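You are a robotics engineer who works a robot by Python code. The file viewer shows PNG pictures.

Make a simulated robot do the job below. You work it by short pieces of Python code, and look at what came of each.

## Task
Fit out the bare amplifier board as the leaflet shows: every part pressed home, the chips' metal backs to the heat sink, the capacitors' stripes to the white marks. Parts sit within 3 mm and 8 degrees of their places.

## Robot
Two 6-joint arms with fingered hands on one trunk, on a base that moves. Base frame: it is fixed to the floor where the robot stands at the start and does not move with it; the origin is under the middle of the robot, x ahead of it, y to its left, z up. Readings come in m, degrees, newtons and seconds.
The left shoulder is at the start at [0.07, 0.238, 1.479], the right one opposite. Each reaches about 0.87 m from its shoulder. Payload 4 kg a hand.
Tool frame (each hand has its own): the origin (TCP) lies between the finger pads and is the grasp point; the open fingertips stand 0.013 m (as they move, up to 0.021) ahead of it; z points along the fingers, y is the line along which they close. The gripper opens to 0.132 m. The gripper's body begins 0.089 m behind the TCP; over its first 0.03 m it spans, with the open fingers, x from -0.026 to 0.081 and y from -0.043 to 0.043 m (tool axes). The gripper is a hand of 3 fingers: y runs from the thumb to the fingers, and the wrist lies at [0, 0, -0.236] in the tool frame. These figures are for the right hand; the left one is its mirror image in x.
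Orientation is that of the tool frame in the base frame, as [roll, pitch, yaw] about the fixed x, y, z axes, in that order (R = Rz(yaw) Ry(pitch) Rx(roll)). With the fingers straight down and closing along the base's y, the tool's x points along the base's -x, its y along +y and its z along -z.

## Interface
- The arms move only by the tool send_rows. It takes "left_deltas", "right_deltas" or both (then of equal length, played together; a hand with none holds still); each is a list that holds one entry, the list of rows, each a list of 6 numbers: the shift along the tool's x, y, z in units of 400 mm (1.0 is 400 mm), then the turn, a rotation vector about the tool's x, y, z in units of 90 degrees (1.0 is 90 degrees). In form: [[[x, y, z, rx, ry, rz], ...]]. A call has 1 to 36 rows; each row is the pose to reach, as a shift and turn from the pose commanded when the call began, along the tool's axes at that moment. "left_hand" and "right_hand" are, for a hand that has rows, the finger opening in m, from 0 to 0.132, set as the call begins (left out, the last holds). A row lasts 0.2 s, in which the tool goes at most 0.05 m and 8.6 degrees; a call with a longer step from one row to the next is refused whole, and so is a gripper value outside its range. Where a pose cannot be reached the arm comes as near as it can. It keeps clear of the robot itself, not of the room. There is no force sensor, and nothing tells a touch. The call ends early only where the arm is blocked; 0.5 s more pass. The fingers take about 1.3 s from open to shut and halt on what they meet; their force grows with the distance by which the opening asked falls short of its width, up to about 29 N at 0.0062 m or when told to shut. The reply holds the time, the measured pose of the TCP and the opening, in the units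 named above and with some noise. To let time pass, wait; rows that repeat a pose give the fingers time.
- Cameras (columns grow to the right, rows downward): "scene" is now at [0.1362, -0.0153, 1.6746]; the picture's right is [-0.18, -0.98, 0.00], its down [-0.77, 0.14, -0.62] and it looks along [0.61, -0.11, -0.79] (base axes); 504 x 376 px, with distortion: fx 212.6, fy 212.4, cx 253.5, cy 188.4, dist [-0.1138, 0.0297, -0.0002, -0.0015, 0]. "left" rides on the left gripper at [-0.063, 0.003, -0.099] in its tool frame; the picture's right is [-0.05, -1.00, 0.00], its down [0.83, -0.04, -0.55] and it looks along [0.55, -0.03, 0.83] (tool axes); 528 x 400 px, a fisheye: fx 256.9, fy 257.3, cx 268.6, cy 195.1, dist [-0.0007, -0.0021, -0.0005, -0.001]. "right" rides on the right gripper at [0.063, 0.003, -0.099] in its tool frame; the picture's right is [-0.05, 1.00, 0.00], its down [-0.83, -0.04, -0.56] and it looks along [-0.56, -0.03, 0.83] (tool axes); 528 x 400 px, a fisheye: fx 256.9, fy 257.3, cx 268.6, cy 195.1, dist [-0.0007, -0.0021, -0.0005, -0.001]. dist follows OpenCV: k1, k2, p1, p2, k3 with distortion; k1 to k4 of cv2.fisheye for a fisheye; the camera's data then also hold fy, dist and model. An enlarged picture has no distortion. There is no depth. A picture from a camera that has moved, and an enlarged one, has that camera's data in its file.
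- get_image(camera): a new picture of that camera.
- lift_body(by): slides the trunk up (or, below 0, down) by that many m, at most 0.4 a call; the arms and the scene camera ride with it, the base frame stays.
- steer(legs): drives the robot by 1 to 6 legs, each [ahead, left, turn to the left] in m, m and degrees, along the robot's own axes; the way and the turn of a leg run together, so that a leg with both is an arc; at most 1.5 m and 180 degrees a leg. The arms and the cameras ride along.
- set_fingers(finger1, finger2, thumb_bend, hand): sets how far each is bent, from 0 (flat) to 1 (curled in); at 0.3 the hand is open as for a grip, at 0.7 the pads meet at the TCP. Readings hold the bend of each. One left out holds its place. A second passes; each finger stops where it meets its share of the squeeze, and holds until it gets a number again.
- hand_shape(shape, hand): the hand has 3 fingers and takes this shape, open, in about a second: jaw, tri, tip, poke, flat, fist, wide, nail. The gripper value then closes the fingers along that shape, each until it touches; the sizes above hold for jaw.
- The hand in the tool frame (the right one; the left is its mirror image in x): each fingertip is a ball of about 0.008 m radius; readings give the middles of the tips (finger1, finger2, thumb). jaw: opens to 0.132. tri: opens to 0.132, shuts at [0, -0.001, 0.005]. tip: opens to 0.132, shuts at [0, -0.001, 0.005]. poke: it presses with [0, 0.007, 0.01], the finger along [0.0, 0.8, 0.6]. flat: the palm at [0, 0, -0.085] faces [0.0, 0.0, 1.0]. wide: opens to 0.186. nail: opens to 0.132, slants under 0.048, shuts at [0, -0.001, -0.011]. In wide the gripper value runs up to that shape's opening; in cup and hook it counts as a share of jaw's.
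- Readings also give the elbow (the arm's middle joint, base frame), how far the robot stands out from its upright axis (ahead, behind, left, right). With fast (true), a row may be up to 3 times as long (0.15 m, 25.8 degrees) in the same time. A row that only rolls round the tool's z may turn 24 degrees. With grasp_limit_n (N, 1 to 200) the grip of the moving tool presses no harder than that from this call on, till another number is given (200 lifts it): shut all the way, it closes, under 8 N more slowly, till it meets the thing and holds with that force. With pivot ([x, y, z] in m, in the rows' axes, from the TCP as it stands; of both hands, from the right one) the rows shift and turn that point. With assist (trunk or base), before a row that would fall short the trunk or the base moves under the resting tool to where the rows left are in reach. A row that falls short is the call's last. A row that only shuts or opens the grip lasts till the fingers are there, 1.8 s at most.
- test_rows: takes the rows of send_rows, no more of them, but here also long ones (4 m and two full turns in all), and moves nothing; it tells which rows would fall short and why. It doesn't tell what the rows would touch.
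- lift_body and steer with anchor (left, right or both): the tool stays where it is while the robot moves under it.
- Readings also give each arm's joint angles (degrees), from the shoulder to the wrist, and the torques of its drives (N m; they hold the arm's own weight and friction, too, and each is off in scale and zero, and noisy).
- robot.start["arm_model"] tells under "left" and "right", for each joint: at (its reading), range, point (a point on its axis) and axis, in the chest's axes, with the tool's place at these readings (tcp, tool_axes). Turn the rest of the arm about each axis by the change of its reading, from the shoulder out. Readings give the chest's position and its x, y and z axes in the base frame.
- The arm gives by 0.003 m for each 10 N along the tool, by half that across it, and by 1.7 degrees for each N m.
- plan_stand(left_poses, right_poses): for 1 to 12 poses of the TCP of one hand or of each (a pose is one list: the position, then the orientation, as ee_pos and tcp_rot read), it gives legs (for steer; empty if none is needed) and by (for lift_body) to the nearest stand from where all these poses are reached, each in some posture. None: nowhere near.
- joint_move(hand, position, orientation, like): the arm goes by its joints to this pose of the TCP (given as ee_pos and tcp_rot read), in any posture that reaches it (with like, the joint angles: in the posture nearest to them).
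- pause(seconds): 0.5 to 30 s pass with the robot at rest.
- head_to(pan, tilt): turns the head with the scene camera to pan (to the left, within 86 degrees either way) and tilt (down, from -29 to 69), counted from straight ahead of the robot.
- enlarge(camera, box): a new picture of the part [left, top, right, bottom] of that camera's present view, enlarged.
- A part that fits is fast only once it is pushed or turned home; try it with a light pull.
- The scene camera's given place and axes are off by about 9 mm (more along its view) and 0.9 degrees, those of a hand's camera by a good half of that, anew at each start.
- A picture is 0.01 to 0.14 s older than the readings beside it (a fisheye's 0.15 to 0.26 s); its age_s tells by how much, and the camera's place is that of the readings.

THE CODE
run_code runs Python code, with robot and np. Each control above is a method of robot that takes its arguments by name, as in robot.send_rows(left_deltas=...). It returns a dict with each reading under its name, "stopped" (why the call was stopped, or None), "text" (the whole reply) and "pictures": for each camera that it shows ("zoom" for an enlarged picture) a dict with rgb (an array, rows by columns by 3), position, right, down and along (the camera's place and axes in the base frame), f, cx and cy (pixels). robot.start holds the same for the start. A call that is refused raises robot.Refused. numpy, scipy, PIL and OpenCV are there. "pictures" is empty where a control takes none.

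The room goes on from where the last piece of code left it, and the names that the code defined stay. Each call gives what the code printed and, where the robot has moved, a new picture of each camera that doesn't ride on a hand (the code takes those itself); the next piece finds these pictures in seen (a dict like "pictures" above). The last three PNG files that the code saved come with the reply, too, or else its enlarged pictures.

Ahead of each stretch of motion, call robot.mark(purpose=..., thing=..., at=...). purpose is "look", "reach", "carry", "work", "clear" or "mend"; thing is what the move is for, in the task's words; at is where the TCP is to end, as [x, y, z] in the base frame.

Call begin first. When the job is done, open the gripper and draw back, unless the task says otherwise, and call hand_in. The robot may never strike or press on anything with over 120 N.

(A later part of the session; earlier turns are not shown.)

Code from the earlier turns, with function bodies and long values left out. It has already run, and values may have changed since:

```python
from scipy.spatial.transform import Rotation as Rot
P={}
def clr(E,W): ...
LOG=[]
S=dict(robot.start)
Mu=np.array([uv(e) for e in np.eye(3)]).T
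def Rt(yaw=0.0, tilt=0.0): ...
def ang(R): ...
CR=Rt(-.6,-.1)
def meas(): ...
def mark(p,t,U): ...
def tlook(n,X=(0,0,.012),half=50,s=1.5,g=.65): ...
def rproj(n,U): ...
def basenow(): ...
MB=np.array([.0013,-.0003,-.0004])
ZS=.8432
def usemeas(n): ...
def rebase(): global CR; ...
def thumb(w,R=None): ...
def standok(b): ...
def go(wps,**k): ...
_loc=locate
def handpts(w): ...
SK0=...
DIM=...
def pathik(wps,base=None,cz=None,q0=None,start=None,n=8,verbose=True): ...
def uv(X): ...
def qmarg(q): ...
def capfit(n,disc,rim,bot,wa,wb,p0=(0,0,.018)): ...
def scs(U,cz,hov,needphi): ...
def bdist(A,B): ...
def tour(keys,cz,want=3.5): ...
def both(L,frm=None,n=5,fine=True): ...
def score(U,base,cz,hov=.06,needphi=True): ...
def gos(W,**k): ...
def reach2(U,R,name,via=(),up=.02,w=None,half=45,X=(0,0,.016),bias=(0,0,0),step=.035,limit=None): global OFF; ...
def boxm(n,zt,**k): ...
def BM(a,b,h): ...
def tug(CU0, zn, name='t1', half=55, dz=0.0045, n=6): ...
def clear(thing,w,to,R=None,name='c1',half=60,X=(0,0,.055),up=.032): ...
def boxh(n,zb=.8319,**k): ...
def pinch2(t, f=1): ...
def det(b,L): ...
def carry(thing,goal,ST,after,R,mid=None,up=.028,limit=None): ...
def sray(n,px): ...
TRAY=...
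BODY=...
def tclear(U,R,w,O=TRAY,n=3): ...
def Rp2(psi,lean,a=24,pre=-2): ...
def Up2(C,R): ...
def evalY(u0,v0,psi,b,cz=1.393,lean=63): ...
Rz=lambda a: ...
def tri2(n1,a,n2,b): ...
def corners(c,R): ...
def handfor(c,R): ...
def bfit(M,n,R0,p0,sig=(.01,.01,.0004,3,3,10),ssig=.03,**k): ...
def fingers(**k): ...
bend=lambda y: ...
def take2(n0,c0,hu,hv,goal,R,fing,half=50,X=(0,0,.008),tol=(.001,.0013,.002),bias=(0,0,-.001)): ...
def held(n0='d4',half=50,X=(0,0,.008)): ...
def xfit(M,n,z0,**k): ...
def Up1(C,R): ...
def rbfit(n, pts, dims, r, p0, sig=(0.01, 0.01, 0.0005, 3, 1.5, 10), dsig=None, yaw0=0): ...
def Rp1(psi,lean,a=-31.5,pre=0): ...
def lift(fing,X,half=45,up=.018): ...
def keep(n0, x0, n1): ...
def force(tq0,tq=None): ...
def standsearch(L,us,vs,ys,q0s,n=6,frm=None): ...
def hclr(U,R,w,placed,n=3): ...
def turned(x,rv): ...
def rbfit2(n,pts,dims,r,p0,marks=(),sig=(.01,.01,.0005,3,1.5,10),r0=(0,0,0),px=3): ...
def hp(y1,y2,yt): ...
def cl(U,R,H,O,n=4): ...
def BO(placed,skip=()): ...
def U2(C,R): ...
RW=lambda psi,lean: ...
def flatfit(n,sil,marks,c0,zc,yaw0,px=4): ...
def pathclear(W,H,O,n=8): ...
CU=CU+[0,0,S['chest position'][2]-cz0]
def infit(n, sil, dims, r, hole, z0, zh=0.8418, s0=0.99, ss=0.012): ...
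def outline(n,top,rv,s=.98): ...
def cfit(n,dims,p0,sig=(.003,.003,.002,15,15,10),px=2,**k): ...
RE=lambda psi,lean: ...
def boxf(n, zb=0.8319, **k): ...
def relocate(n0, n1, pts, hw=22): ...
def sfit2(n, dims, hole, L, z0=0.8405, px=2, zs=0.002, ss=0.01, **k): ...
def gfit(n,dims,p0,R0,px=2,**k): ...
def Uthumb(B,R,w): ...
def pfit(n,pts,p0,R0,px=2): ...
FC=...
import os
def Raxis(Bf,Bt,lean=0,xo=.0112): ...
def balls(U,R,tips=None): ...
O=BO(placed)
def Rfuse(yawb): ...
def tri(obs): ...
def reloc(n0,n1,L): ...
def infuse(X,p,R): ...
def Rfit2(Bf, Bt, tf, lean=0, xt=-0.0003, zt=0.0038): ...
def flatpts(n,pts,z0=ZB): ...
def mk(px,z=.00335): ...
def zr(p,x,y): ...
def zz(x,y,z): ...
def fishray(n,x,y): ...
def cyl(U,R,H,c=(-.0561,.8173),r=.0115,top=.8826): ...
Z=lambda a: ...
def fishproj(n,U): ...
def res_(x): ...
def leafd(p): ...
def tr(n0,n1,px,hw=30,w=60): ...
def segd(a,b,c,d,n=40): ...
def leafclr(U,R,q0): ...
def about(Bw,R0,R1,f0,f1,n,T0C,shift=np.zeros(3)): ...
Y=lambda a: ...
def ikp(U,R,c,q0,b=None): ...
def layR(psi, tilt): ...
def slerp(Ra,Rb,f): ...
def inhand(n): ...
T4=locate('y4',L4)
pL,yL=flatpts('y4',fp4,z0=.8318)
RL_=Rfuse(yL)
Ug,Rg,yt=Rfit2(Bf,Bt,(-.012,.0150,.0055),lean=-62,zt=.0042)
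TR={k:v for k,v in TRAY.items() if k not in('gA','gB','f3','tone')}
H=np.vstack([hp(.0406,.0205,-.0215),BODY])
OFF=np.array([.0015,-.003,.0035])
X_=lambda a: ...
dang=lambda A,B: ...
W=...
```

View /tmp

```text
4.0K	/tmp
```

```python
import inspect
print(os.getcwd())
ptsZ=[('mb',(352,441)),('lb',(637,513)),('fb',(314,640)),('nb',(614,706)),('ff',(297,686)),('nf',(583,752)),('Lo',(388,387)),('Li',(462,404)),('Ri',(535,425)),('Ro',(606,441))]
LZ=[(pL+RL_.apply(FC[k]),px) for k,px in ptsZ]+[((.3465,.578,.8318),(305,860)),((.3464,.5671,.8318),(485,912))]
T=_loc('z1',LZ)
print((rproj('z1',np.array([a for a,b in LZ])-T)-np.array([b for a,b in LZ])).round(0))
print(infuse(balls(T,P['z1']['CR']),pL,RL_))
print(infuse(balls(Ug,Rg),pL,RL_))
print(dang(P['z1']['CR'],Rg))
tlook('z2',X=(0,0,.016),half=45,s=2)
```

```text
/workdir/runs/start0
z1 TCP in board frame [0.3603 0.5758 0.8587] minus reading [-2.1 -0.5 -1.3] minus cmd [-0.1 -2.3  2.8] rms 2.9
[[ 2. -2.]
 [-1. -4.]
 [ 3.  2.]
 [ 0.  5.]
 [-0.  3.]
 [-0.  2.]
 [-5. -2.]
 [-3.  1.]
 [-3. -2.]
 [ 1.  1.]
 [ 7. -5.]
 [-3. -0.]]
[[ 31.1  44.4 -18.1]
 [ 20.5  18.   -5. ]
 [-25.3  14.1  -3.9]]
[[ 32.   29.2 -20.7]
 [ 21.5   2.8  -7.5]
 [-24.3  -1.3  -6.4]]
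0.17998132475767847
at 728 s; pictures: z2.png
```

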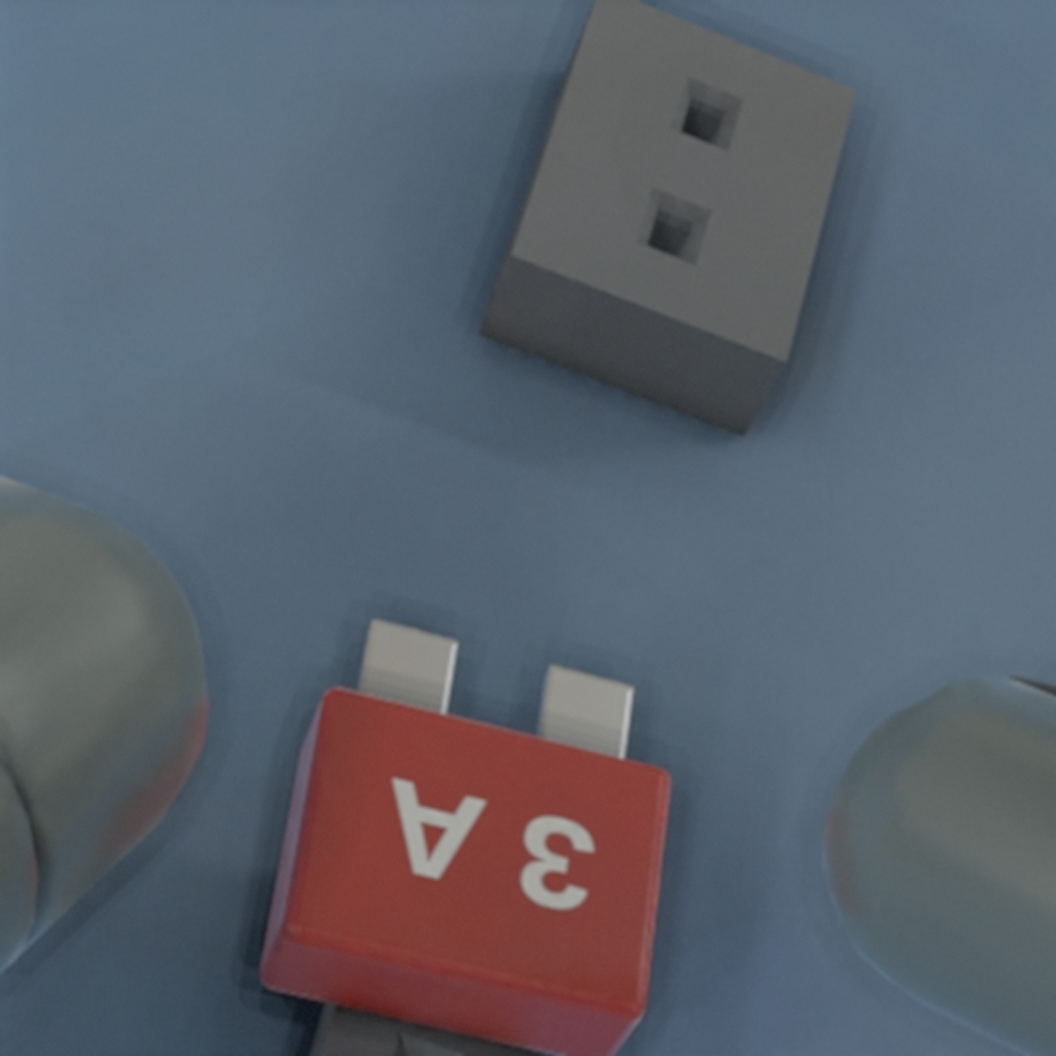

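```python
mark('mend','red fuse',Ug)
d=Ug-T
print(d)
gos([CU+d*[1,1,.5],CU+d+[0,0,.0006]],n=6,hold=2,blend=.003)
tlook('z3',X=(0,0,.008),half=45,s=2);usemeas('z3');P['z3']['T']=meas()[0]+MB
print(P['z3']['T'],S['right_joint torques'])
for k in FC: print(k,rproj('z3',pL+RL_.apply(FC[k])-(P['z3']['T']+[-.0021,-.0005,-.0013]))[0].round(0))
```

```text
[ 0.0026 -0.0007 -0.0153]
cmd [0.363  0.5775 0.8411] meas-cmd mm [-0.7 -2.3  4.1] ang [ 22.7   -9.45 -61.8 ] w 0.0507 q [-14.0, 6.2, 0.0, 74.6, -47.0, -94.9, -164.3] t 730.1
[0.3637 0.5749 0.8449] [1.43, 3.28, 0.19, 4.61, -0.65, -0.78, 0.02]
nb [715. 814.]
nf [670. 877.]
fb [314. 718.]
ff [285. 787.]
lb [741. 549.]
lf [697. 619.]
mb [361. 451.]
mf [332. 527.]
Lo [398. 385.]
Li [501. 412.]
Ri [599. 438.]
Ro [699. 464.]
at 730 s; pictures: scene, z3.png
```

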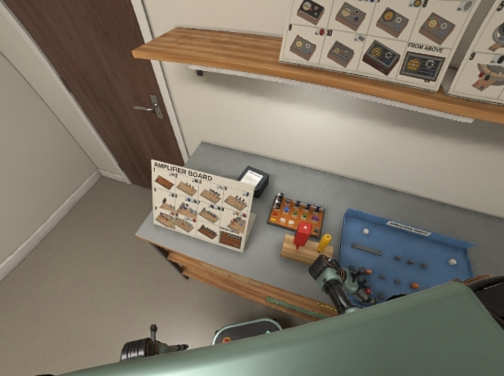

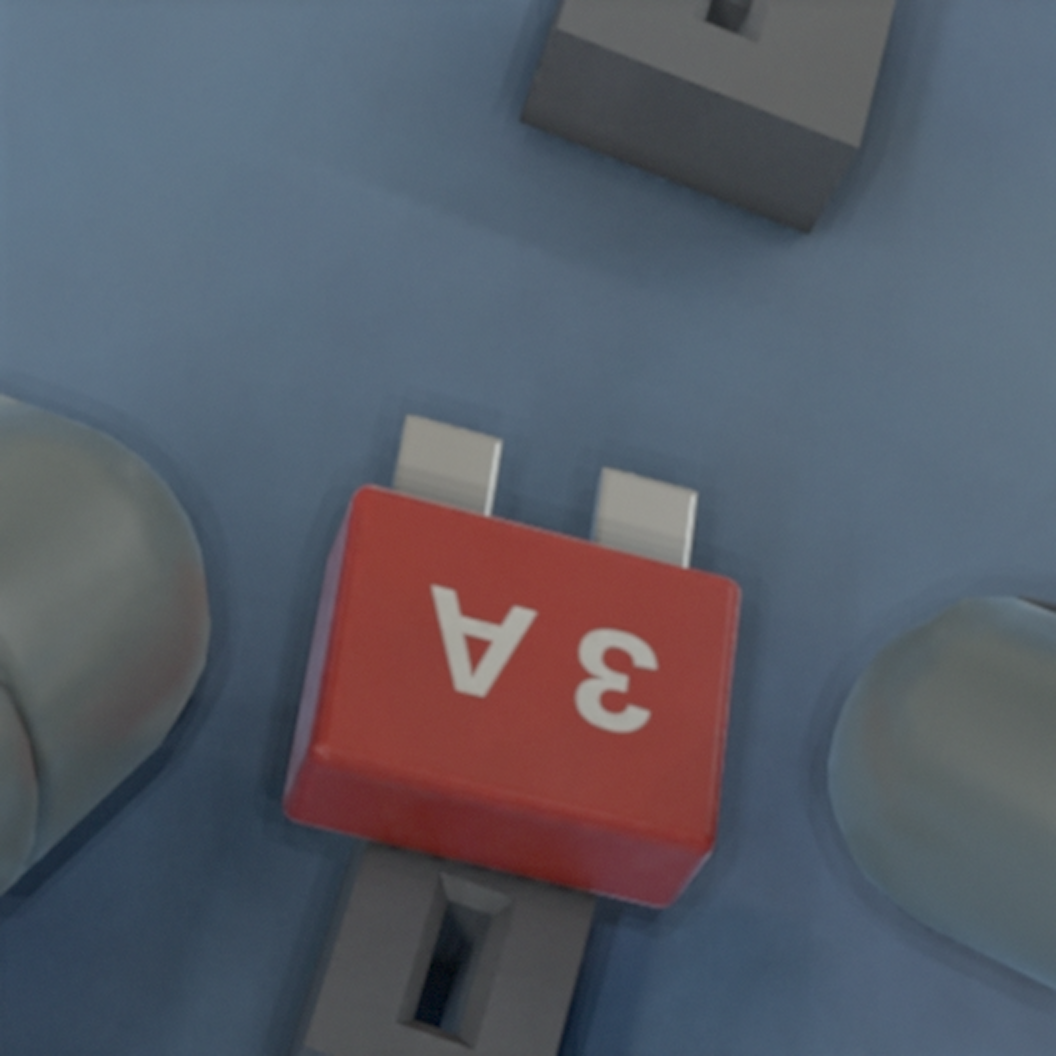

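```python
ptsZ=[('mb',(358,481)),('lb',(745,580)),('fb',(316,752)),('nb',(714,846)),('ff',(281,817)),('nf',(669,911)),('Lo',(407,414)),('Li',(503,441)),('Ri',(603,467)),('Ro',(699,492))]
LZ=[(pL+RL_.apply(FC[k]),px) for k,px in ptsZ]
T=_loc('z3',LZ)
print((rproj('z3',np.array([a for a,b in LZ])-T)-np.array([b for a,b in LZ])).round(0))
R=P['z3']['CR']
print(infuse(balls(T,R),pL,RL_))
print(S['right_fingertips'])
for tips in ([[-.012,.015,.005],[0,-.0167,.004]],):
    print(infuse(balls(T,R,tips),pL,RL_), balls(T,R,tips))
print([ (l['right_fingertips'],l['right_bend']) for l in LOG[-60:] if 'right_fingertips' in l][::4])
```

```text
z3 TCP in board frame [0.3629 0.5749 0.8439] minus reading [-0.7 -0.  -0.9] minus cmd [-0.1 -2.6  2.8] rms 2.7
[[ 4.  0.]
 [-2. -1.]
 [-1. -1.]
 [ 3.  1.]
 [ 4.  2.]
 [ 2. -3.]
 [-8.  0.]
 [-1.  0.]
 [-3. -0.]
 [ 2.  1.]]
[[ 32.4  29.7 -20.6]
 [ 21.8   3.3  -7.5]
 [-24.1  -0.7  -6.5]]
[[0.0124, 0.0406, 0.005], [-0.0116, 0.0205, 0.0053], [0.0004, -0.0239, 0.0045]]
[[ 16.7   1.4  -6.3]
 [-17.2   1.5  -6.8]] [[0.3659 0.5567 0.8365]
 [0.3626 0.5905 0.8367]]
[([[0.0127, 0.0491, 0.0051], [-0.012, 0.0156, 0.0047], [-0.0003, -0.0275, 0.0042]], [0.45, 0.65, 0.58]), ([[0.0127, 0.0491, 0.0051], [-0.0118, 0.018, 0.0051], [0.0001, -0.0309, 0.0037]], [0.45, 0.64, 0.57]), ([[0.012, 0.0176, 0.0049], [-0.0124, 0.0435, 0.0068], [0.001, -0.02, 0.0044]], [0.64, 0.48, 0.63]), ([[0.012, 0.0176, 0.0049], [-0.0115, 0.0515, 0.0055], [-0.0001, -0.0205, 0.0041]], [0.64, 0.43, 0.63]), ([[0.0122, 0.0197, 0.0045], [-0.0115, 0.0515, 0.0055], [-0.0008, -0.0196, 0.0038]], [0.63, 0.43, 0.64]), ([[0.0115, 0.0103, 0.0059], [-0.0115, 0.0515, 0.0055], [0.0003, -0.0192, 0.0053]], [0.68, 0.43, 0.65]), ([[0.0117, 0.0394, 0.0058], [-0.0123, 0.0204, 0.005], [0.0005, -0.0204, 0.0041]],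 [0.5, 0.63, 0.64]), ([[0.0124, 0.0406, 0.005], [-0.0123, 0.0204, 0.005], [-0.0001, -0.0203, 0.0036]], [0.5, 0.63, 0.63]), ([[0.0124, 0.0406, 0.005], [-0.0117, 0.012, 0.0042], [0.0, -0.0182, 0.0037]], [0.5, 0.68, 0.63]), ([[0.0124, 0.0406, 0.005], [-0.0116, 0.0196, 0.0053], [0.0006, -0.0212, 0.004]], [0.5, 0.63, 0.63]), ([[0.0124, 0.0406, 0.005], [-0.0121, 0.0196, 0.005], [0.0003, -0.021, 0.0048]], [0.5, 0.63, 0.64]), ([[0.0124, 0.0406, 0.005], [-0.0121, 0.0196, 0.005], [0.0002, -0.0211, 0.0044]], [0.5, 0.63, 0.63]), ([[0.0124, 0.0406, 0.005], [-0.0121, 0.0196, 0.005], [-0.0001, -0.0202, 0.0047]], [0.5, 0.63, 0.63]), ([[0.0124, 0.0406, 0.005], [-0.0115, 0.0137, 0.0061], [0.0001, -0.0186, 0.0039]], [0.5, 0.66, 0.65]), ([[0.0124, 0.0406, 0.005], [-0.0121, 0.0209, 0.0054], [0.0004, -0.0239, 0.0045]], [0.5, 0.63, 0.61])]
at 730 s; pictures: none, as the robot has not moved
```

```python
gos([CU+[.0002,0.0001,-.0008]],n=1,hold=1)
fingers(finger2=.645,thumb_bend=.64)
tlook('z4',X=(0,0,.008),half=45,s=2);usemeas('z4');P['z4']['T']=meas()[0]+MB
print(P['z4']['T'],S['right_joint torques'])
pts4=[(k,tr('z3','z4',px,hw=20,w=40)) for k,px in ptsZ];print(pts4)
LZ=[(pL+RL_.apply(FC[k]),px) for k,px in pts4]
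T=_loc('z4',LZ);R=P['z4']['CR']
print(infuse(balls(T,R),pL,RL_))
print(infuse(balls(T,R,[[-.012,.015,.005],[0,-.0167,.004]]),pL,RL_))
```

```text
cmd [0.3632 0.5776 0.8403] meas-cmd mm [-0.2 -1.7  4.1] ang [ 22.71  -9.47 -61.8 ] w 0.0507 q [-13.9, 6.3, 0.0, 74.3, -47.0, -94.8, -164.2] t 730.7
tips [[0.0124, 0.0406, 0.005], [-0.012, 0.0179, 0.0049], [0.0005, -0.0192, 0.0049]] [0.5, 0.64, 0.64] w 0.0462 t 731.6
[0.3639 0.5755 0.8439] [1.57, 3.01, 0.27, 4.4, -0.69, -0.74, 0.03]
[('mb', (371, 480)), ('lb', (759, 579)), ('fb', (329, 753)), ('nb', (729, 846)), ('ff', (294, 818)), ('nf', (683, 912)), ('Lo', (419, 413)), ('Li', (516, 440)), ('Ri', (616, 466)), ('Ro', (712, 491))]
z4 TCP in board frame [0.3631 0.5754 0.8432] minus reading [-0.8 -0.1 -0.7] minus cmd [-0.1 -2.2  2.9] rms 2.5
[[ 31.9  29.  -20.9]
 [ 19.    1.7  -6.9]
 [-20.2   0.   -7.7]]
[[ 16.2   0.7  -6.6]
 [-17.7   0.9  -7. ]]
at 732 s; pictures: scene, z4.png
```

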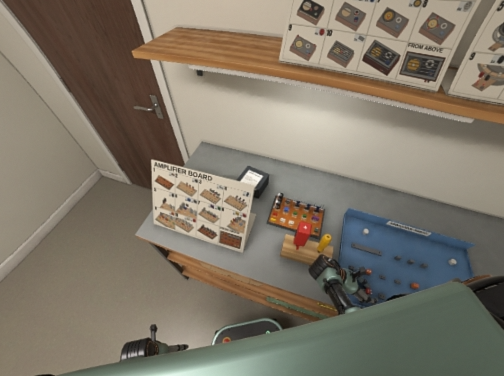

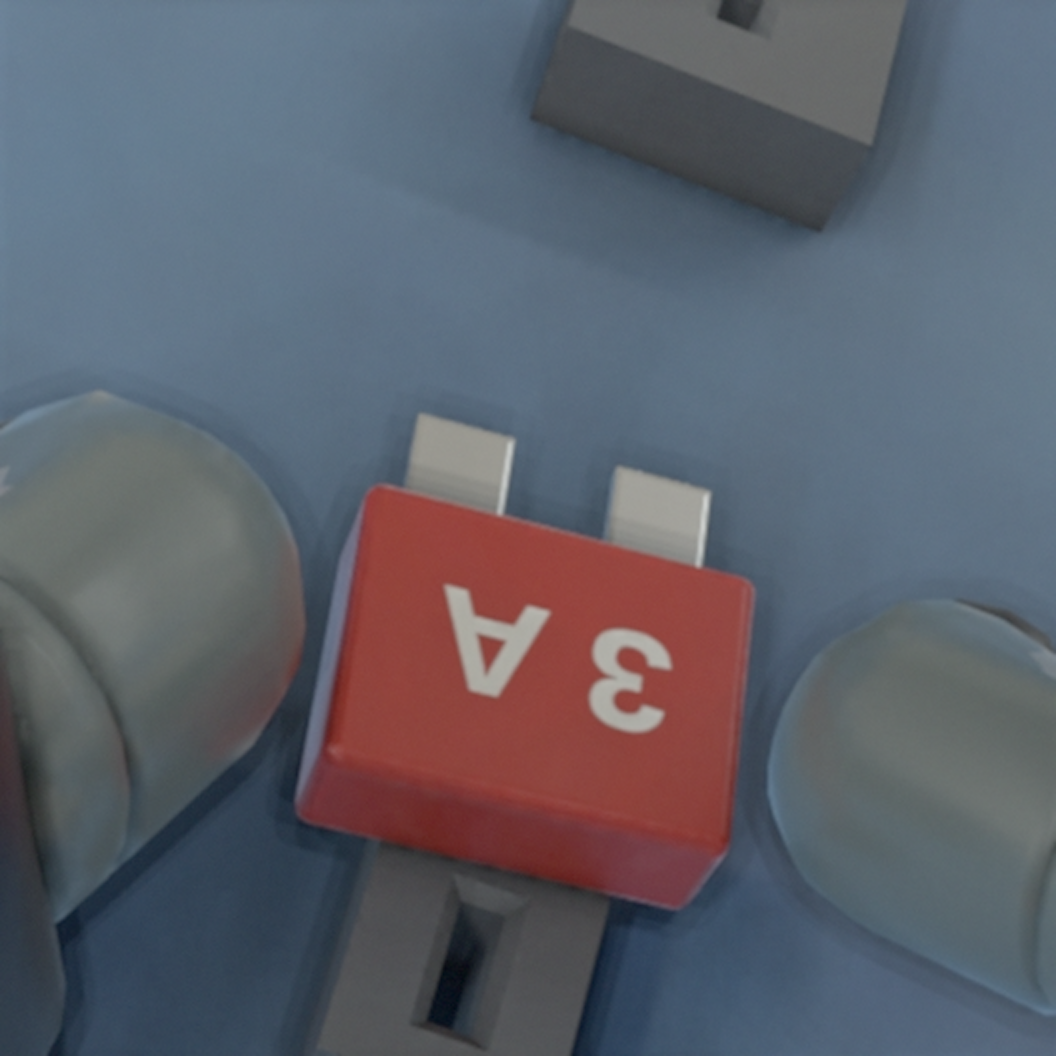

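```python
fingers(finger2=.685,thumb_bend=.662)
tlook('z5',X=(0,0,.008),half=45,s=2);usemeas('z5');P['z5']['T']=T.copy()
print(S['right_joint torques'])
```

```text
tips [[0.0124, 0.0406, 0.005], [-0.012, 0.0161, 0.0066], [-0.0001, -0.0154, 0.0038]] [0.5, 0.65, 0.67] w 0.0429 t 732.9
[1.69, 3.16, 0.22, 4.32, -0.64, -0.74, 0.03]
at 733 s; pictures: scene, z5.png
```

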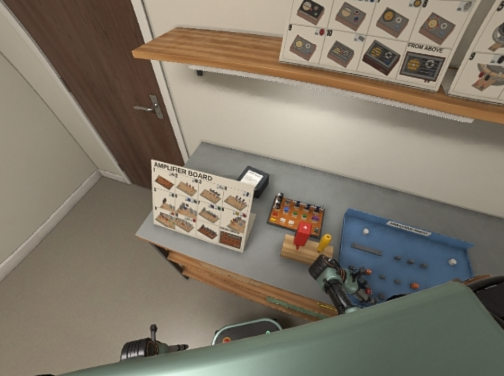

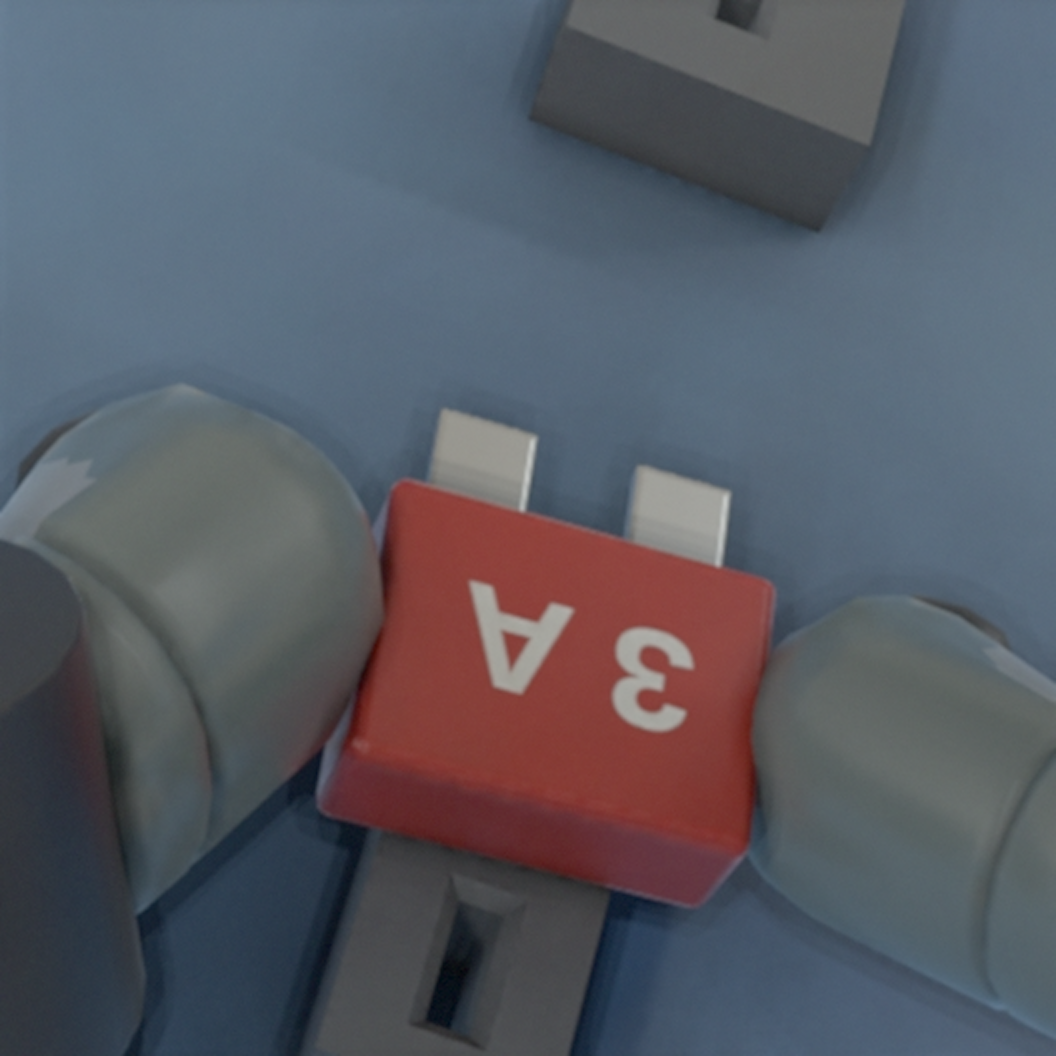

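```python
mark('mend','red fuse',CU+[0,0,.02])
gos([CU+[0,0,.02]],n=5,hold=1)
print(S['right_fingertips'],S['right_bend'])
tlook('z6',X=(0,0,.008),half=45,s=2);usemeas('z6')
```

```text
cmd [0.3632 0.5776 0.8603] meas-cmd mm [ 1.9 -2.8  3.9] ang [ 22.73  -9.41 -61.74] w 0.0428 q [-16.4, 7.0, 0.0, 80.7, -46.5, -97.5, -166.9] t 734.3
[[0.0124, 0.0406, 0.005], [-0.012, 0.0161, 0.0066], [-0.0004, -0.0157, 0.0059]] [0.5, 0.65, 0.67]
at 734 s; pictures: scene, z6.png
```

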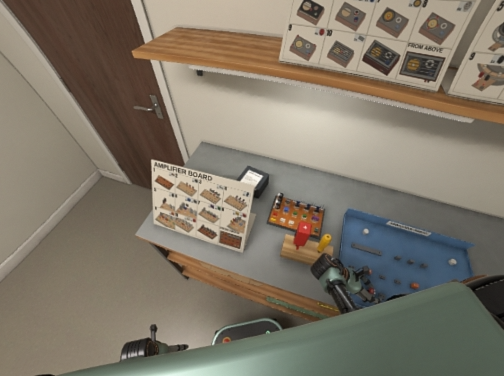

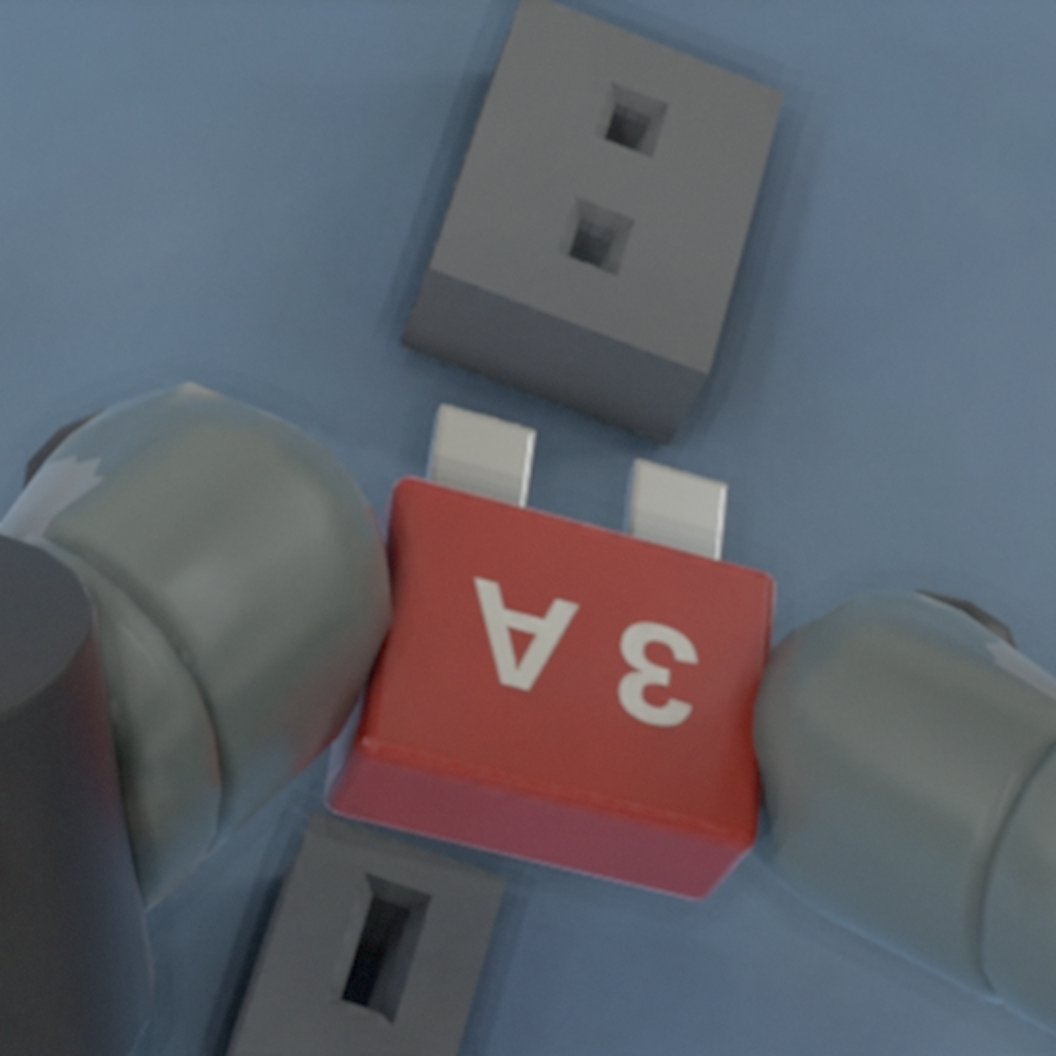

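```python
pts6=[('mb',(397,474)),('lb',(777,575)),('fb',(362,741)),('nb',(755,840)),('ff',(326,806)),('nf',(706,901)),('Lo',(441,403)),('Li',(537,430)),('Ri',(635,458)),('Ro',(728,483))]
def fithand(n,pts,p0,R0,M=None):
    M=FC if M is None else M
    P[n]['T']=np.zeros(3);p,R=pfit(n,[(M[k],px) for k,px in pts],p0,R0)
    A=Mu@P[n]['CR'];PT_=A.T@p;RT_=Rot.from_matrix(A.T)*R
    print('PT',PT_,'RT',RT_.as_matrix().round(3));print('balls in part',infuse(np.array(S['right_fingertips']),PT_,RT_));return PT_,RT_
PT,RT=fithand('z6',pts6,pL-T,RL_)
def Rpart(RT_,Rp):
    # tool orientation (world) that gives the held part the orientation Rp (table frame)
    return Mu.T@(Rp*RT_.inv()).as_matrix()
for yaw in (0,180):
    Rw=Rpart(RT,Rot.from_euler('z',yaw,degrees=True));print(yaw,ang(Rw).round(1),(Mu@Rw).round(2),dang(Rw,RE(-90,28)))
```

```text
z6 rms px 2.5 top [-0.0039 -0.004  -0.009 ]
 width [ 0.12 -0.99 -0.03] thick [-0.01 -0.03  1.  ] up [-0.99 -0.12 -0.01]
PT [-0.0106 -0.0002  0.0005] RT [[-0.365  0.806 -0.466]
 [ 0.929  0.349 -0.124]
 [ 0.063 -0.478 -0.876]]
balls in part [[ 29.8  30.6 -19.7]
 [ 16.    1.7  -6.7]
 [-17.8   0.3  -7.5]]
0 [109.6 -22.4  25.5] [[-0.36  0.93  0.06]
 [ 0.81  0.35 -0.48]
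 [-0.47 -0.12 -0.88]] 177.30191800737697
180 [-66.2  22.9  20.1] [[ 0.36 -0.93 -0.06]
 [-0.81 -0.35  0.48]
 [-0.47 -0.12 -0.88]] 3.8199987026424655
at 734 s; pictures: none, as the robot has not moved
```

```python
print(BODY.shape, BODY.min(0), BODY.max(0))
print({k:O[k] for k in ('leafA','leafB','ledge','fuse','sink','RL','C1','BR')})
RA=Rpart(RT,Rot.from_euler('z',180,degrees=True))
A3c=np.array([-.0578,.7791,ZS+.0212])
UA=A3c-Mu@RA@PT;print('TCP with blade tips at socket top',UA)
H=np.vstack([hp(.0406,.016,-.0157),BODY])
OB={k:v for k,v in O.items() if k not in('fuse',)}
for dz in (.01,0,-.004,-.0067): print(dz,cl(UA+[0,0,dz],RA,H,OB,6),cyl(UA+[0,0,dz],RA,H))
print(balls(UA,RA))
b0=basenow();print(b0,S['chest position'])
print(ikp(UA,RA,S['chest position'][2],[15,-10,0,63,-28,-57,-69])[1])
```

```text
(22, 4) [-0.06  -0.031 -0.236  0.   ] [ 0.081  0.031 -0.095  0.06 ]
{'leafA': ((-0.45, 0.56, 0.8), (-0.136, 0.66, 0.99)), 'leafB': ((-0.45, 0.64, 0.95), (-0.136, 0.715, 1.09)), 'ledge': ((-0.0837, 0.7288, 0.8), (0.16, 0.89, 0.828)), 'fuse': ((-0.0988, 0.7526, 0.8), (-0.0908, 0.7716, 0.841)), 'sink': ((0.002, 0.849, 0.84), (0.14, 0.8775, 0.875)), 'RL': ((np.float64(-0.026049999999999997), np.float64(0.80395), 0.8), (np.float64(-0.0065499999999999985), np.float64(0.81885), 0.86)), 'C1': ((np.float64(-0.0677), np.float64(0.8475), 0.8), (np.float64(-0.044700000000000004), np.float64(0.8704999999999999), 0.8815)), 'BR': ((np.float64(-0.0311), np.float64(0.8524), 0.8), (np.float64(-0.0091), np.float64(0.8584), 0.862))}
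TCP with blade tips at socket top [-0.0541  0.7702  0.8599]
0.01 board:15.1#21 A1:15.2#21 A3:17.9#0 ledge:19.7#21 red:19.9#84 C2:20.2#0 23.0
0 board:7.5#21 A3:8.5#0 ledge:9.9#21 A1:12.0#21 O1:13.3#0 red:17.1#84 23.0
-0.004 A3:5.1#0 board:5.4#21 ledge:6.0#21 O1:10.7#0 A1:11.9#21 red:16.3#84 23.0
-0.0067 A3:2.9#0 ledge:3.5#21 board:4.5#21 O1:9.2#1 A1:11.9#21 red:15.9#84 23.0
[[-0.0876  0.7485  0.8447]
 [-0.0738  0.7774  0.8577]
 [-0.04    0.7788  0.8569]]
[ 0.052   0.1711 29.9   ] [0.1813, -0.0017, 1.4527]
[ 11.  -9.   0.  68. -24. -55. -73.] e0 clr0.017 leaf0.095
at 734 s; pictures: none, as the robot has not moved
```

```python
rebase()
OFF=meas()[0]+MB-CU;print('OFF',OFF)
OBall={**OB,**{k:v for k,v in TRAY.items() if k in('oA','oB','f1','lwall','wall','floor')}}
Rm=slerp(CR,RA,.45);Rm2=slerp(CR,RA,.85)
W=[(np.array([.362,.62,.915]),slerp(CR,RA,.12)),(np.array([.33,.76,.94]),Rm),(np.array([.22,.82,.935]),Rm2),(np.array([.05,.815,.93]),RA),(UA+[0,.004,.045],RA),(UA+[0,0,.014],RA)]
print(pathclear(W,H,OBall))
b0=basenow();pathik(W,n=6)
U0,R0=CU+OFF,CR
for U1,R1 in W:
    print([cl(U0*(1-t)+U1*t,slerp(R0,R1,t),H,OBall,1) for t in (.25,.5,.75,1)]);U0,R0=U1,R1
print(go([(a-OFF,b) for a,b in W],test=True,step=.03,blend=.04))
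```

```text
OFF [ 0.0032 -0.0031  0.0035]
[(-28.3, 'yel:-28.3#84'), (-26.3, 'yel:-26.3#84'), (-25.4, 'yel:-25.4#84')]
 at [0.362 0.62  0.915] q [ -14.   16.    0.   93.  -31. -106. -164.] err 0.0 clr -0.002 elbow [0.321 0.354 1.147]
 at [0.33 0.76 0.94] q [   2.   32.    0.   85.    7. -100. -135.] err 0.0 clr 0.119 elbow [0.35  0.47  1.183]
 at [0.22  0.82  0.935] q [  1.  32.   0.  90.  20. -76. -94.] err 0.0 clr 0.119 elbow [0.353 0.463 1.181]
 at [0.05  0.815 0.93 ] q [  7.   6.   0.  88.  -5. -68. -81.] err 0.0 clr 0.046 elbow [0.219 0.425 1.141]
 at [-0.054  0.774  0.905] q [ 10. -10.   0.  78. -23. -63. -77.] err 0.0 clr 0.043 elbow [0.132 0.397 1.148]
 at [-0.054  0.77   0.874] q [ 11. -10.   0.  72. -24. -57. -75.] err 0.0 clr 0.024 elbow [0.133 0.4   1.149]
 min [ -15.  -10.    0.   72.  -44. -107. -167.] max [ 11.  33.   0.  93.  20. -57. -75.] maxstep 7.0 err 0.0 clr -0.01
['yel:-3.9#84', 'yel:-18.7#84', 'yel:-28.3#84', 'yel:-20.2#84']
['yel:5.2#84', 'yel:35.8#84', 'yel:71.5#84', 'floor:95.6#42']
['lwall:84.4#42', 'wood:77.2#27', 'wood:76.7#27', 'TONE:75.0#22']
['TONE:47.3#21', 'yel:28.2#82', 'yel:23.9#82', 'red:14.7#82']
['red:4.5#82', 'red:4.8#80', 'red:12.7#80', 'C2:24.6#0']
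['C2:20.9#0', 'C2:19.0#0', 'C2:19.2#0', 'A1:17.5#21']
right hand would fall short: row 32 (row 32: the arm would meet the robot's body; short by 0.011 m and 0.0 degrees; another posture of the arm reaches the last pose; with assist the robot looks for a place from which the rows are in reach)
right fingertips at the last pose, as now bent (base frame): [[0.7, 0.282, 0.859], [0.731, 0.275, 0.873], [0.741, 0.243, 0.872]]
at 734 s; pictures: scene
```

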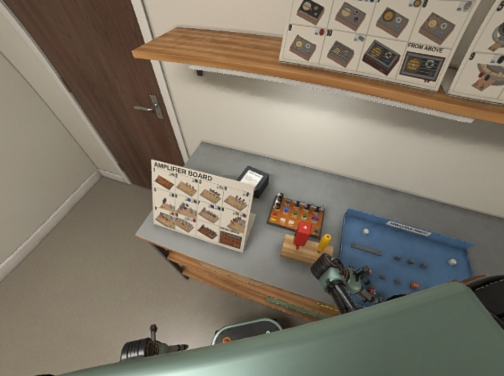

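```python
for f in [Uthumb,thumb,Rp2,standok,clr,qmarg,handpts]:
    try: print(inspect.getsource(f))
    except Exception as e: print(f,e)
print(BODY)
last=None
for l in LOG:
    if 'right_fingertips' not in l: continue
    U=uv(np.array(l['right_ee_pos']))
    if l['clock']>400 and l['clock']<640 and U[0]<.16 and U[2]<.89:
        R=Rot.from_euler('xyz',l['right_tcp_rot'],degrees=True).as_matrix()
        print(l['clock'],(U+MB).round(4),ang(R).round(0),(np.array(l['right_fingertips'])[:,1:]*1000).round(0).tolist(),np.round(l['right_joint torques'],1)[[0,1,3,5]])
```

```text
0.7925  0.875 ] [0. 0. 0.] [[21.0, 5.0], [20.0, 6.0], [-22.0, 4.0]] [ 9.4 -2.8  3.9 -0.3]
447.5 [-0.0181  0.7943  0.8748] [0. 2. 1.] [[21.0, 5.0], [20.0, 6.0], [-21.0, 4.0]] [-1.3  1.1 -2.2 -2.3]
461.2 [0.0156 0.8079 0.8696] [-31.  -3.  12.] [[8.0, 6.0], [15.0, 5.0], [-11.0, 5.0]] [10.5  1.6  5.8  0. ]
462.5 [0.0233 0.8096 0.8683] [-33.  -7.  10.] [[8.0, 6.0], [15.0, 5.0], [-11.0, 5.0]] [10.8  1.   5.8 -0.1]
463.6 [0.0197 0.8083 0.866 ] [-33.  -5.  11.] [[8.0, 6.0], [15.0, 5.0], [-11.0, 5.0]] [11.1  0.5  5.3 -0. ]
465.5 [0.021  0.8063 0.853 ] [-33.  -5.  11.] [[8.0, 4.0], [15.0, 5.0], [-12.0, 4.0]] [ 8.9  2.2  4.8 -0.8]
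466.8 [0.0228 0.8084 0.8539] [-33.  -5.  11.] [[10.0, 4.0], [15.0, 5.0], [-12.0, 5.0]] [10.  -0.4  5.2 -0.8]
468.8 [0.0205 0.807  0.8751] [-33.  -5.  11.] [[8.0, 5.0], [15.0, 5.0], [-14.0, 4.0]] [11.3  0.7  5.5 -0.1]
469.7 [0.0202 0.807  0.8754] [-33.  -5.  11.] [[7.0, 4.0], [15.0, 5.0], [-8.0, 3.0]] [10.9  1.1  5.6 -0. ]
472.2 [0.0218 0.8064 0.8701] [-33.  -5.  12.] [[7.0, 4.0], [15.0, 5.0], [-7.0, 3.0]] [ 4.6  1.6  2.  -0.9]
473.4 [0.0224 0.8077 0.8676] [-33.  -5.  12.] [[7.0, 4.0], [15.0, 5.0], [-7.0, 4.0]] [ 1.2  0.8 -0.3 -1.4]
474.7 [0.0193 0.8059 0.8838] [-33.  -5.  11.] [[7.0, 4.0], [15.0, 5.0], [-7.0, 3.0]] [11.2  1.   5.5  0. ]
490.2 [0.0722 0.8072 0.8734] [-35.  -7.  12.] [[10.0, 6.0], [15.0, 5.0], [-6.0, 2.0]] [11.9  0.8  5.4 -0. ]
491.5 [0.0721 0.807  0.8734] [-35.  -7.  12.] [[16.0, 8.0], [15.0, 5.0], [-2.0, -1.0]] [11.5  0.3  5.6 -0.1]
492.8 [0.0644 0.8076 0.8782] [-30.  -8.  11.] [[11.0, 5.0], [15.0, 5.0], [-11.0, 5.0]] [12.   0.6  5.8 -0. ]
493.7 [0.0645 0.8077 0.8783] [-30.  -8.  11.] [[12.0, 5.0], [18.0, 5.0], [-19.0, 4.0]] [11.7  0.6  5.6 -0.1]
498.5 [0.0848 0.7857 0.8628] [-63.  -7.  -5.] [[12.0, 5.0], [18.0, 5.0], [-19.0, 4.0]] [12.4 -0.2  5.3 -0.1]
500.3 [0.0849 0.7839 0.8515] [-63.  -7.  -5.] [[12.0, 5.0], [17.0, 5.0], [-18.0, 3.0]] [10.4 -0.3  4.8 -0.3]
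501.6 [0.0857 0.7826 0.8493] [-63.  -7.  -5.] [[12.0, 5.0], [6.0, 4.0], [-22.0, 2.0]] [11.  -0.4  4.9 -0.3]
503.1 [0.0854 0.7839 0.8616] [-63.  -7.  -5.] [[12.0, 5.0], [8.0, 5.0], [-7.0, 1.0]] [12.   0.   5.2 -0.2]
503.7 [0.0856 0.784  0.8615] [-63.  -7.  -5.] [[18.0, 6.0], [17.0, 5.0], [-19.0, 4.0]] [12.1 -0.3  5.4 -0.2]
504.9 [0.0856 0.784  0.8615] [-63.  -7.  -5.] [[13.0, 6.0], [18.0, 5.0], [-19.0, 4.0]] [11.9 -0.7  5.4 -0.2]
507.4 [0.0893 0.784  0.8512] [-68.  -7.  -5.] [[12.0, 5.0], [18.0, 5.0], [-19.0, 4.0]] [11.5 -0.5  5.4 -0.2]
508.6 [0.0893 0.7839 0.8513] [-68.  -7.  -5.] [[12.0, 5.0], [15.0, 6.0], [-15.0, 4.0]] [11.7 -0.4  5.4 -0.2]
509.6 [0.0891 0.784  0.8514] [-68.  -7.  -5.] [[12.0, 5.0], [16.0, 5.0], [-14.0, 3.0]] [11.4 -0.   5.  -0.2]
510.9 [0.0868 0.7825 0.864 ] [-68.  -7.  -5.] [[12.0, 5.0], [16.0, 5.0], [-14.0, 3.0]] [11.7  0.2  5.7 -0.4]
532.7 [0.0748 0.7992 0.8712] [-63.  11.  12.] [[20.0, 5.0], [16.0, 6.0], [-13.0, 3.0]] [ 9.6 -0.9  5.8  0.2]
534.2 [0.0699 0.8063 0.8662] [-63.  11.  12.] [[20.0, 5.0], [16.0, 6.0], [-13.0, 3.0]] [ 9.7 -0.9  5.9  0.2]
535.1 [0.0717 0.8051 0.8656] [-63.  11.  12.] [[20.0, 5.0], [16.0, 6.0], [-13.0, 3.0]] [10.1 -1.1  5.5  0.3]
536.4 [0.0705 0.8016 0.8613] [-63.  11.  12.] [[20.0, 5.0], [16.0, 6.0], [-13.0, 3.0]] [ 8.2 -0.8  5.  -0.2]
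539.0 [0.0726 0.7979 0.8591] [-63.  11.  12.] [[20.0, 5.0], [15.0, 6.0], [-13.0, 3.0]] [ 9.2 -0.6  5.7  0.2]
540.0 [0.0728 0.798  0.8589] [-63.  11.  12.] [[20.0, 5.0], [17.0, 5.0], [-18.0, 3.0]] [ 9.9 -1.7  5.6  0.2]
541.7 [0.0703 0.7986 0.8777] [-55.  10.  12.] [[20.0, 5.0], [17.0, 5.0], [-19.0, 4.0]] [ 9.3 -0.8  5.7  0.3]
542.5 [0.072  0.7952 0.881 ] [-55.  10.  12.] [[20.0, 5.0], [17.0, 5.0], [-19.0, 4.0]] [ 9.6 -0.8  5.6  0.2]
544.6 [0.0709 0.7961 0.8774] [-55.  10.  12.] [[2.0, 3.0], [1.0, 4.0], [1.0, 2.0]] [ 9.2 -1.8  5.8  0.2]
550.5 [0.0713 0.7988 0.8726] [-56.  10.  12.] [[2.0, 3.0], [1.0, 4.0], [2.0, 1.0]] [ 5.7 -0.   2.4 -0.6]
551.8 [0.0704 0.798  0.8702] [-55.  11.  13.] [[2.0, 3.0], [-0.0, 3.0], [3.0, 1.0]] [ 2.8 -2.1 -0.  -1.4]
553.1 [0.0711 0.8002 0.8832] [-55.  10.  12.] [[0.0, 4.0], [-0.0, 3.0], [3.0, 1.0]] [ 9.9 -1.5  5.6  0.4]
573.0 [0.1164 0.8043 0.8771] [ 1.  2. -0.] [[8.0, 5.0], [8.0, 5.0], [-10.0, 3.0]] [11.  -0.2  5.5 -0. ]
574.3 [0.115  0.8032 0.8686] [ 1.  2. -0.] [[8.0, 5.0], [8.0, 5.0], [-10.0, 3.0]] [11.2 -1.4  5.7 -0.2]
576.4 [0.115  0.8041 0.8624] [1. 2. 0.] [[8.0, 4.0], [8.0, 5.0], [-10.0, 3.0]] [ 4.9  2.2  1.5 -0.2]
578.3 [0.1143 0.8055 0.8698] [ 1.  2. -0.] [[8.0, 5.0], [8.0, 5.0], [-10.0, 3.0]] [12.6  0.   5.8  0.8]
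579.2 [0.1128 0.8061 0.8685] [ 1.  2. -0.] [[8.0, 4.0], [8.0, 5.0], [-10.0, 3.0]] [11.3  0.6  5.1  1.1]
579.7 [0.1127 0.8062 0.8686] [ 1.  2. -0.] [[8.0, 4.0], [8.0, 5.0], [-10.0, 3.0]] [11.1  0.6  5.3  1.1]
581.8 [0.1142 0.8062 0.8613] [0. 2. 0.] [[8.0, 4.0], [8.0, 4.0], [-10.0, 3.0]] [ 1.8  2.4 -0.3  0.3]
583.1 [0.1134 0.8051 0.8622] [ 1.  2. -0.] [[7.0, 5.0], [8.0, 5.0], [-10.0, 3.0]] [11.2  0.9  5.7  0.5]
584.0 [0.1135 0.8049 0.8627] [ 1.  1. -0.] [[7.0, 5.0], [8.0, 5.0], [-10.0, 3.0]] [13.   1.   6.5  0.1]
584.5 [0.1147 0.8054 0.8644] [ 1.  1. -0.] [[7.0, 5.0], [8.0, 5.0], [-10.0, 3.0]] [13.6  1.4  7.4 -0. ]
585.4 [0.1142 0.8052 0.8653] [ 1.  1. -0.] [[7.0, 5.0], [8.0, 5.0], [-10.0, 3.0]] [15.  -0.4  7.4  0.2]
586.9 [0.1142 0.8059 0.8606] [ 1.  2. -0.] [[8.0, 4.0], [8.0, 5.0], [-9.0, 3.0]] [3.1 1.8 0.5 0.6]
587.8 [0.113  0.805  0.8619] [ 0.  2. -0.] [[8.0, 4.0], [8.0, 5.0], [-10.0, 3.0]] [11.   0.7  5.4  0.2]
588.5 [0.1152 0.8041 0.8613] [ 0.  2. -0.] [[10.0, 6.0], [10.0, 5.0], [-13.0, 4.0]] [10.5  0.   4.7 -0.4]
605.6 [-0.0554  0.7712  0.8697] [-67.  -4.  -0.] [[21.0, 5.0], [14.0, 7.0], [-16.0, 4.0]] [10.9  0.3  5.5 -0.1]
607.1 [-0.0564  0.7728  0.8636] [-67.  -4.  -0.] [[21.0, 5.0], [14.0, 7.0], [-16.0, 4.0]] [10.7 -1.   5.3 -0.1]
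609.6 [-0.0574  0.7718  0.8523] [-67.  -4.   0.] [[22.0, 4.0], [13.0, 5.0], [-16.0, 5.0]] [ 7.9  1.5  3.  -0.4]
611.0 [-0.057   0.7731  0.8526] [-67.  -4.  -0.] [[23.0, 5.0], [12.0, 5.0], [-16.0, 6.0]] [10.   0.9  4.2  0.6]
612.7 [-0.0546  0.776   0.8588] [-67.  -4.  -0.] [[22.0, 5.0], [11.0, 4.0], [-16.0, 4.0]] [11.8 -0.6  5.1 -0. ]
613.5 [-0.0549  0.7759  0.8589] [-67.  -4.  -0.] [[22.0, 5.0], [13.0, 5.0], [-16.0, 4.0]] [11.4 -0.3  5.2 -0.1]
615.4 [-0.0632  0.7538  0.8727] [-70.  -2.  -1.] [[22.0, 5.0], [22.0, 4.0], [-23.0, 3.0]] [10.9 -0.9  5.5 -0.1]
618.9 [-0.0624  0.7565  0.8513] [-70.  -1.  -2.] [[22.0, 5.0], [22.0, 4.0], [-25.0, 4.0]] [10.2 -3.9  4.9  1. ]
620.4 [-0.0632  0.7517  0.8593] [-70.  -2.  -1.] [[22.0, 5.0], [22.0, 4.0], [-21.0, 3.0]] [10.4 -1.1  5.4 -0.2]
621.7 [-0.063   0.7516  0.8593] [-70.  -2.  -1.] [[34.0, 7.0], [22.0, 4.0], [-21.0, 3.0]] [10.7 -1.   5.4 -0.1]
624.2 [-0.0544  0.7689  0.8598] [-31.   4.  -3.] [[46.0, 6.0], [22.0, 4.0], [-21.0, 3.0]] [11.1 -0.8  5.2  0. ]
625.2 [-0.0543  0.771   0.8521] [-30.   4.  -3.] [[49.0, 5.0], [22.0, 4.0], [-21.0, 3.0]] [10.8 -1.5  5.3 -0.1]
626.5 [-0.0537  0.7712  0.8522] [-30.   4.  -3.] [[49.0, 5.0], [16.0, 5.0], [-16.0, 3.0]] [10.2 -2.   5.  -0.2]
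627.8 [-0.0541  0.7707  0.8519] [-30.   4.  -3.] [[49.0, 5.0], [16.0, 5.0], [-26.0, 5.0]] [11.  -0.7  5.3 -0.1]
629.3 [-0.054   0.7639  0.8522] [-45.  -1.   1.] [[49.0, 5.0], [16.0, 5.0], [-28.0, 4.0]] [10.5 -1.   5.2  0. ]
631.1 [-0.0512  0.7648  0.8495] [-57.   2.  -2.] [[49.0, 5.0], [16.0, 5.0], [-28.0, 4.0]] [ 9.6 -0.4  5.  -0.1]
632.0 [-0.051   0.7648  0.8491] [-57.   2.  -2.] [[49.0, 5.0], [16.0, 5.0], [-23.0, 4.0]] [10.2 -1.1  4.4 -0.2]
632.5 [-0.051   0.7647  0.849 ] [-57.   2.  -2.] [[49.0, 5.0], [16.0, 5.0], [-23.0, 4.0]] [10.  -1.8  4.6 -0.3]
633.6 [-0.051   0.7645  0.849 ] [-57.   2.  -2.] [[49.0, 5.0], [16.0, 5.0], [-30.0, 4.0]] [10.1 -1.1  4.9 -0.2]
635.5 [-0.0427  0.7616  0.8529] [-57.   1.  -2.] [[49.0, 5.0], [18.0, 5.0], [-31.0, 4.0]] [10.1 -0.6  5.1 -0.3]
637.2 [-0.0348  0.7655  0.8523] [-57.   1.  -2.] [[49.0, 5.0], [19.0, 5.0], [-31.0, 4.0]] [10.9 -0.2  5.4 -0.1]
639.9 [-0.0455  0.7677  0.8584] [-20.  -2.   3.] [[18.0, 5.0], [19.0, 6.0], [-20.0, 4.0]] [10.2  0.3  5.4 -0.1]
at 734 s; pictures: none, as the robot has not moved
```

```python
print(BODY)
for l in LOG:
    if 'right_fingertips' not in l: continue
    U=uv(np.array(l['right_ee_pos']))
    if 470<l['clock']<476 or 543<l['clock']<554:
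        R=Rot.from_euler('xyz',l['right_tcp_rot'],degrees=True).as_matrix()
        print(l['clock'],balls(U+MB,R,l['right_fingertips']).round(4).tolist())
print(SK0,DIM)
```

```text
[[-0.016 -0.031 -0.098  0.012]
 [-0.016 -0.031 -0.125  0.012]
 [-0.016  0.    -0.098  0.012]
 [-0.016  0.    -0.125  0.012]
 [-0.016  0.031 -0.098  0.012]
 [-0.016  0.031 -0.125  0.012]
 [ 0.016 -0.031 -0.098  0.012]
 [ 0.016 -0.031 -0.125  0.012]
 [ 0.016  0.    -0.098  0.012]
 [ 0.016  0.    -0.125  0.012]
 [ 0.016  0.031 -0.098  0.012]
 [ 0.016  0.031 -0.125  0.012]
 [-0.046 -0.01  -0.098  0.   ]
 [-0.046  0.01  -0.098  0.   ]
 [-0.06  -0.012 -0.119  0.   ]
 [-0.06   0.012 -0.119  0.   ]
 [ 0.081 -0.015 -0.095  0.   ]
 [ 0.081 -0.015 -0.125  0.   ]
 [ 0.081  0.015 -0.095  0.   ]
 [ 0.081  0.015 -0.125  0.   ]
 [ 0.     0.    -0.165  0.036]
 [ 0.     0.    -0.236  0.06 ]]
472.2 [[0.0269, 0.7938, 0.8652], [0.003, 0.7997, 0.8695], [0.0246, 0.8121, 0.8661]]
473.4 [[0.0277, 0.7949, 0.8629], [0.0036, 0.801, 0.867], [0.026, 0.8132, 0.8625]]
474.7 [[0.024, 0.7941, 0.879], [0.0005, 0.7993, 0.8832], [0.0217, 0.8118, 0.8798]]
475.6 [[0.0302, 0.7773, 0.9114], [0.01, 0.789, 0.9156], [0.0356, 0.8101, 0.9109]]
544.6 [[0.0757, 0.7861, 0.8711], [0.0632, 0.8062, 0.8771], [0.0703, 0.7961, 0.8754]]
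550.5 [[0.0761, 0.7889, 0.8662], [0.0636, 0.8089, 0.8724], [0.0697, 0.7982, 0.8714]]
551.8 [[0.0751, 0.7881, 0.8638], [0.0634, 0.8086, 0.8705], [0.0682, 0.7963, 0.8689]]
553.1 [[0.0765, 0.7918, 0.8768], [0.0641, 0.8108, 0.8833], [0.0689, 0.7985, 0.882]]
{'C1': (-0.0562, 0.859), 'C2': (-0.0561, 0.8173), 'BR': (-0.0201, 0.8554), 'RL': (-0.0163, 0.8114), 'F1': (0.0263, 0.8056), 'F2': (0.068, 0.8057), 'TONE': (0.1161, 0.8056), 'A3': (-0.058, 0.7791), 'A1': (-0.0579, 0.7488), 'O1': (-0.0175, 0.7616), 'O2': (0.0205, 0.7618), 'VOL': (0.0605, 0.762), 'BASS': (0.0966, 0.7621), 'TREB': (0.1324, 0.7623)} {'C1': (0.025, 0.025, 0.8815), 'C2': (0.025, 0.025, 0.8815), 'BR': (0.022, 0.006, 0.862), 'RL': (0.0195, 0.0149, 0.86), 'F1': (0.018, 0.0089, 0.86), 'F2': (0.018, 0.0089, 0.86), 'TONE': (0.0297, 0.0068, 0.8671), 'A3': (0.019, 0.0065, 0.8594), 'A1': (0.019, 0.0065, 0.8594), 'O1': (0.018, 0.012, 0.861), 'O2': (0.018, 0.012, 0.861), 'VOL': (0.018, 0.018, 0.858), 'BASS': (0.018, 0.018, 0.858), 'TREB': (0.018, 0.018, 0.858)}
at 734 s; pictures: none, as the robot has not moved
```

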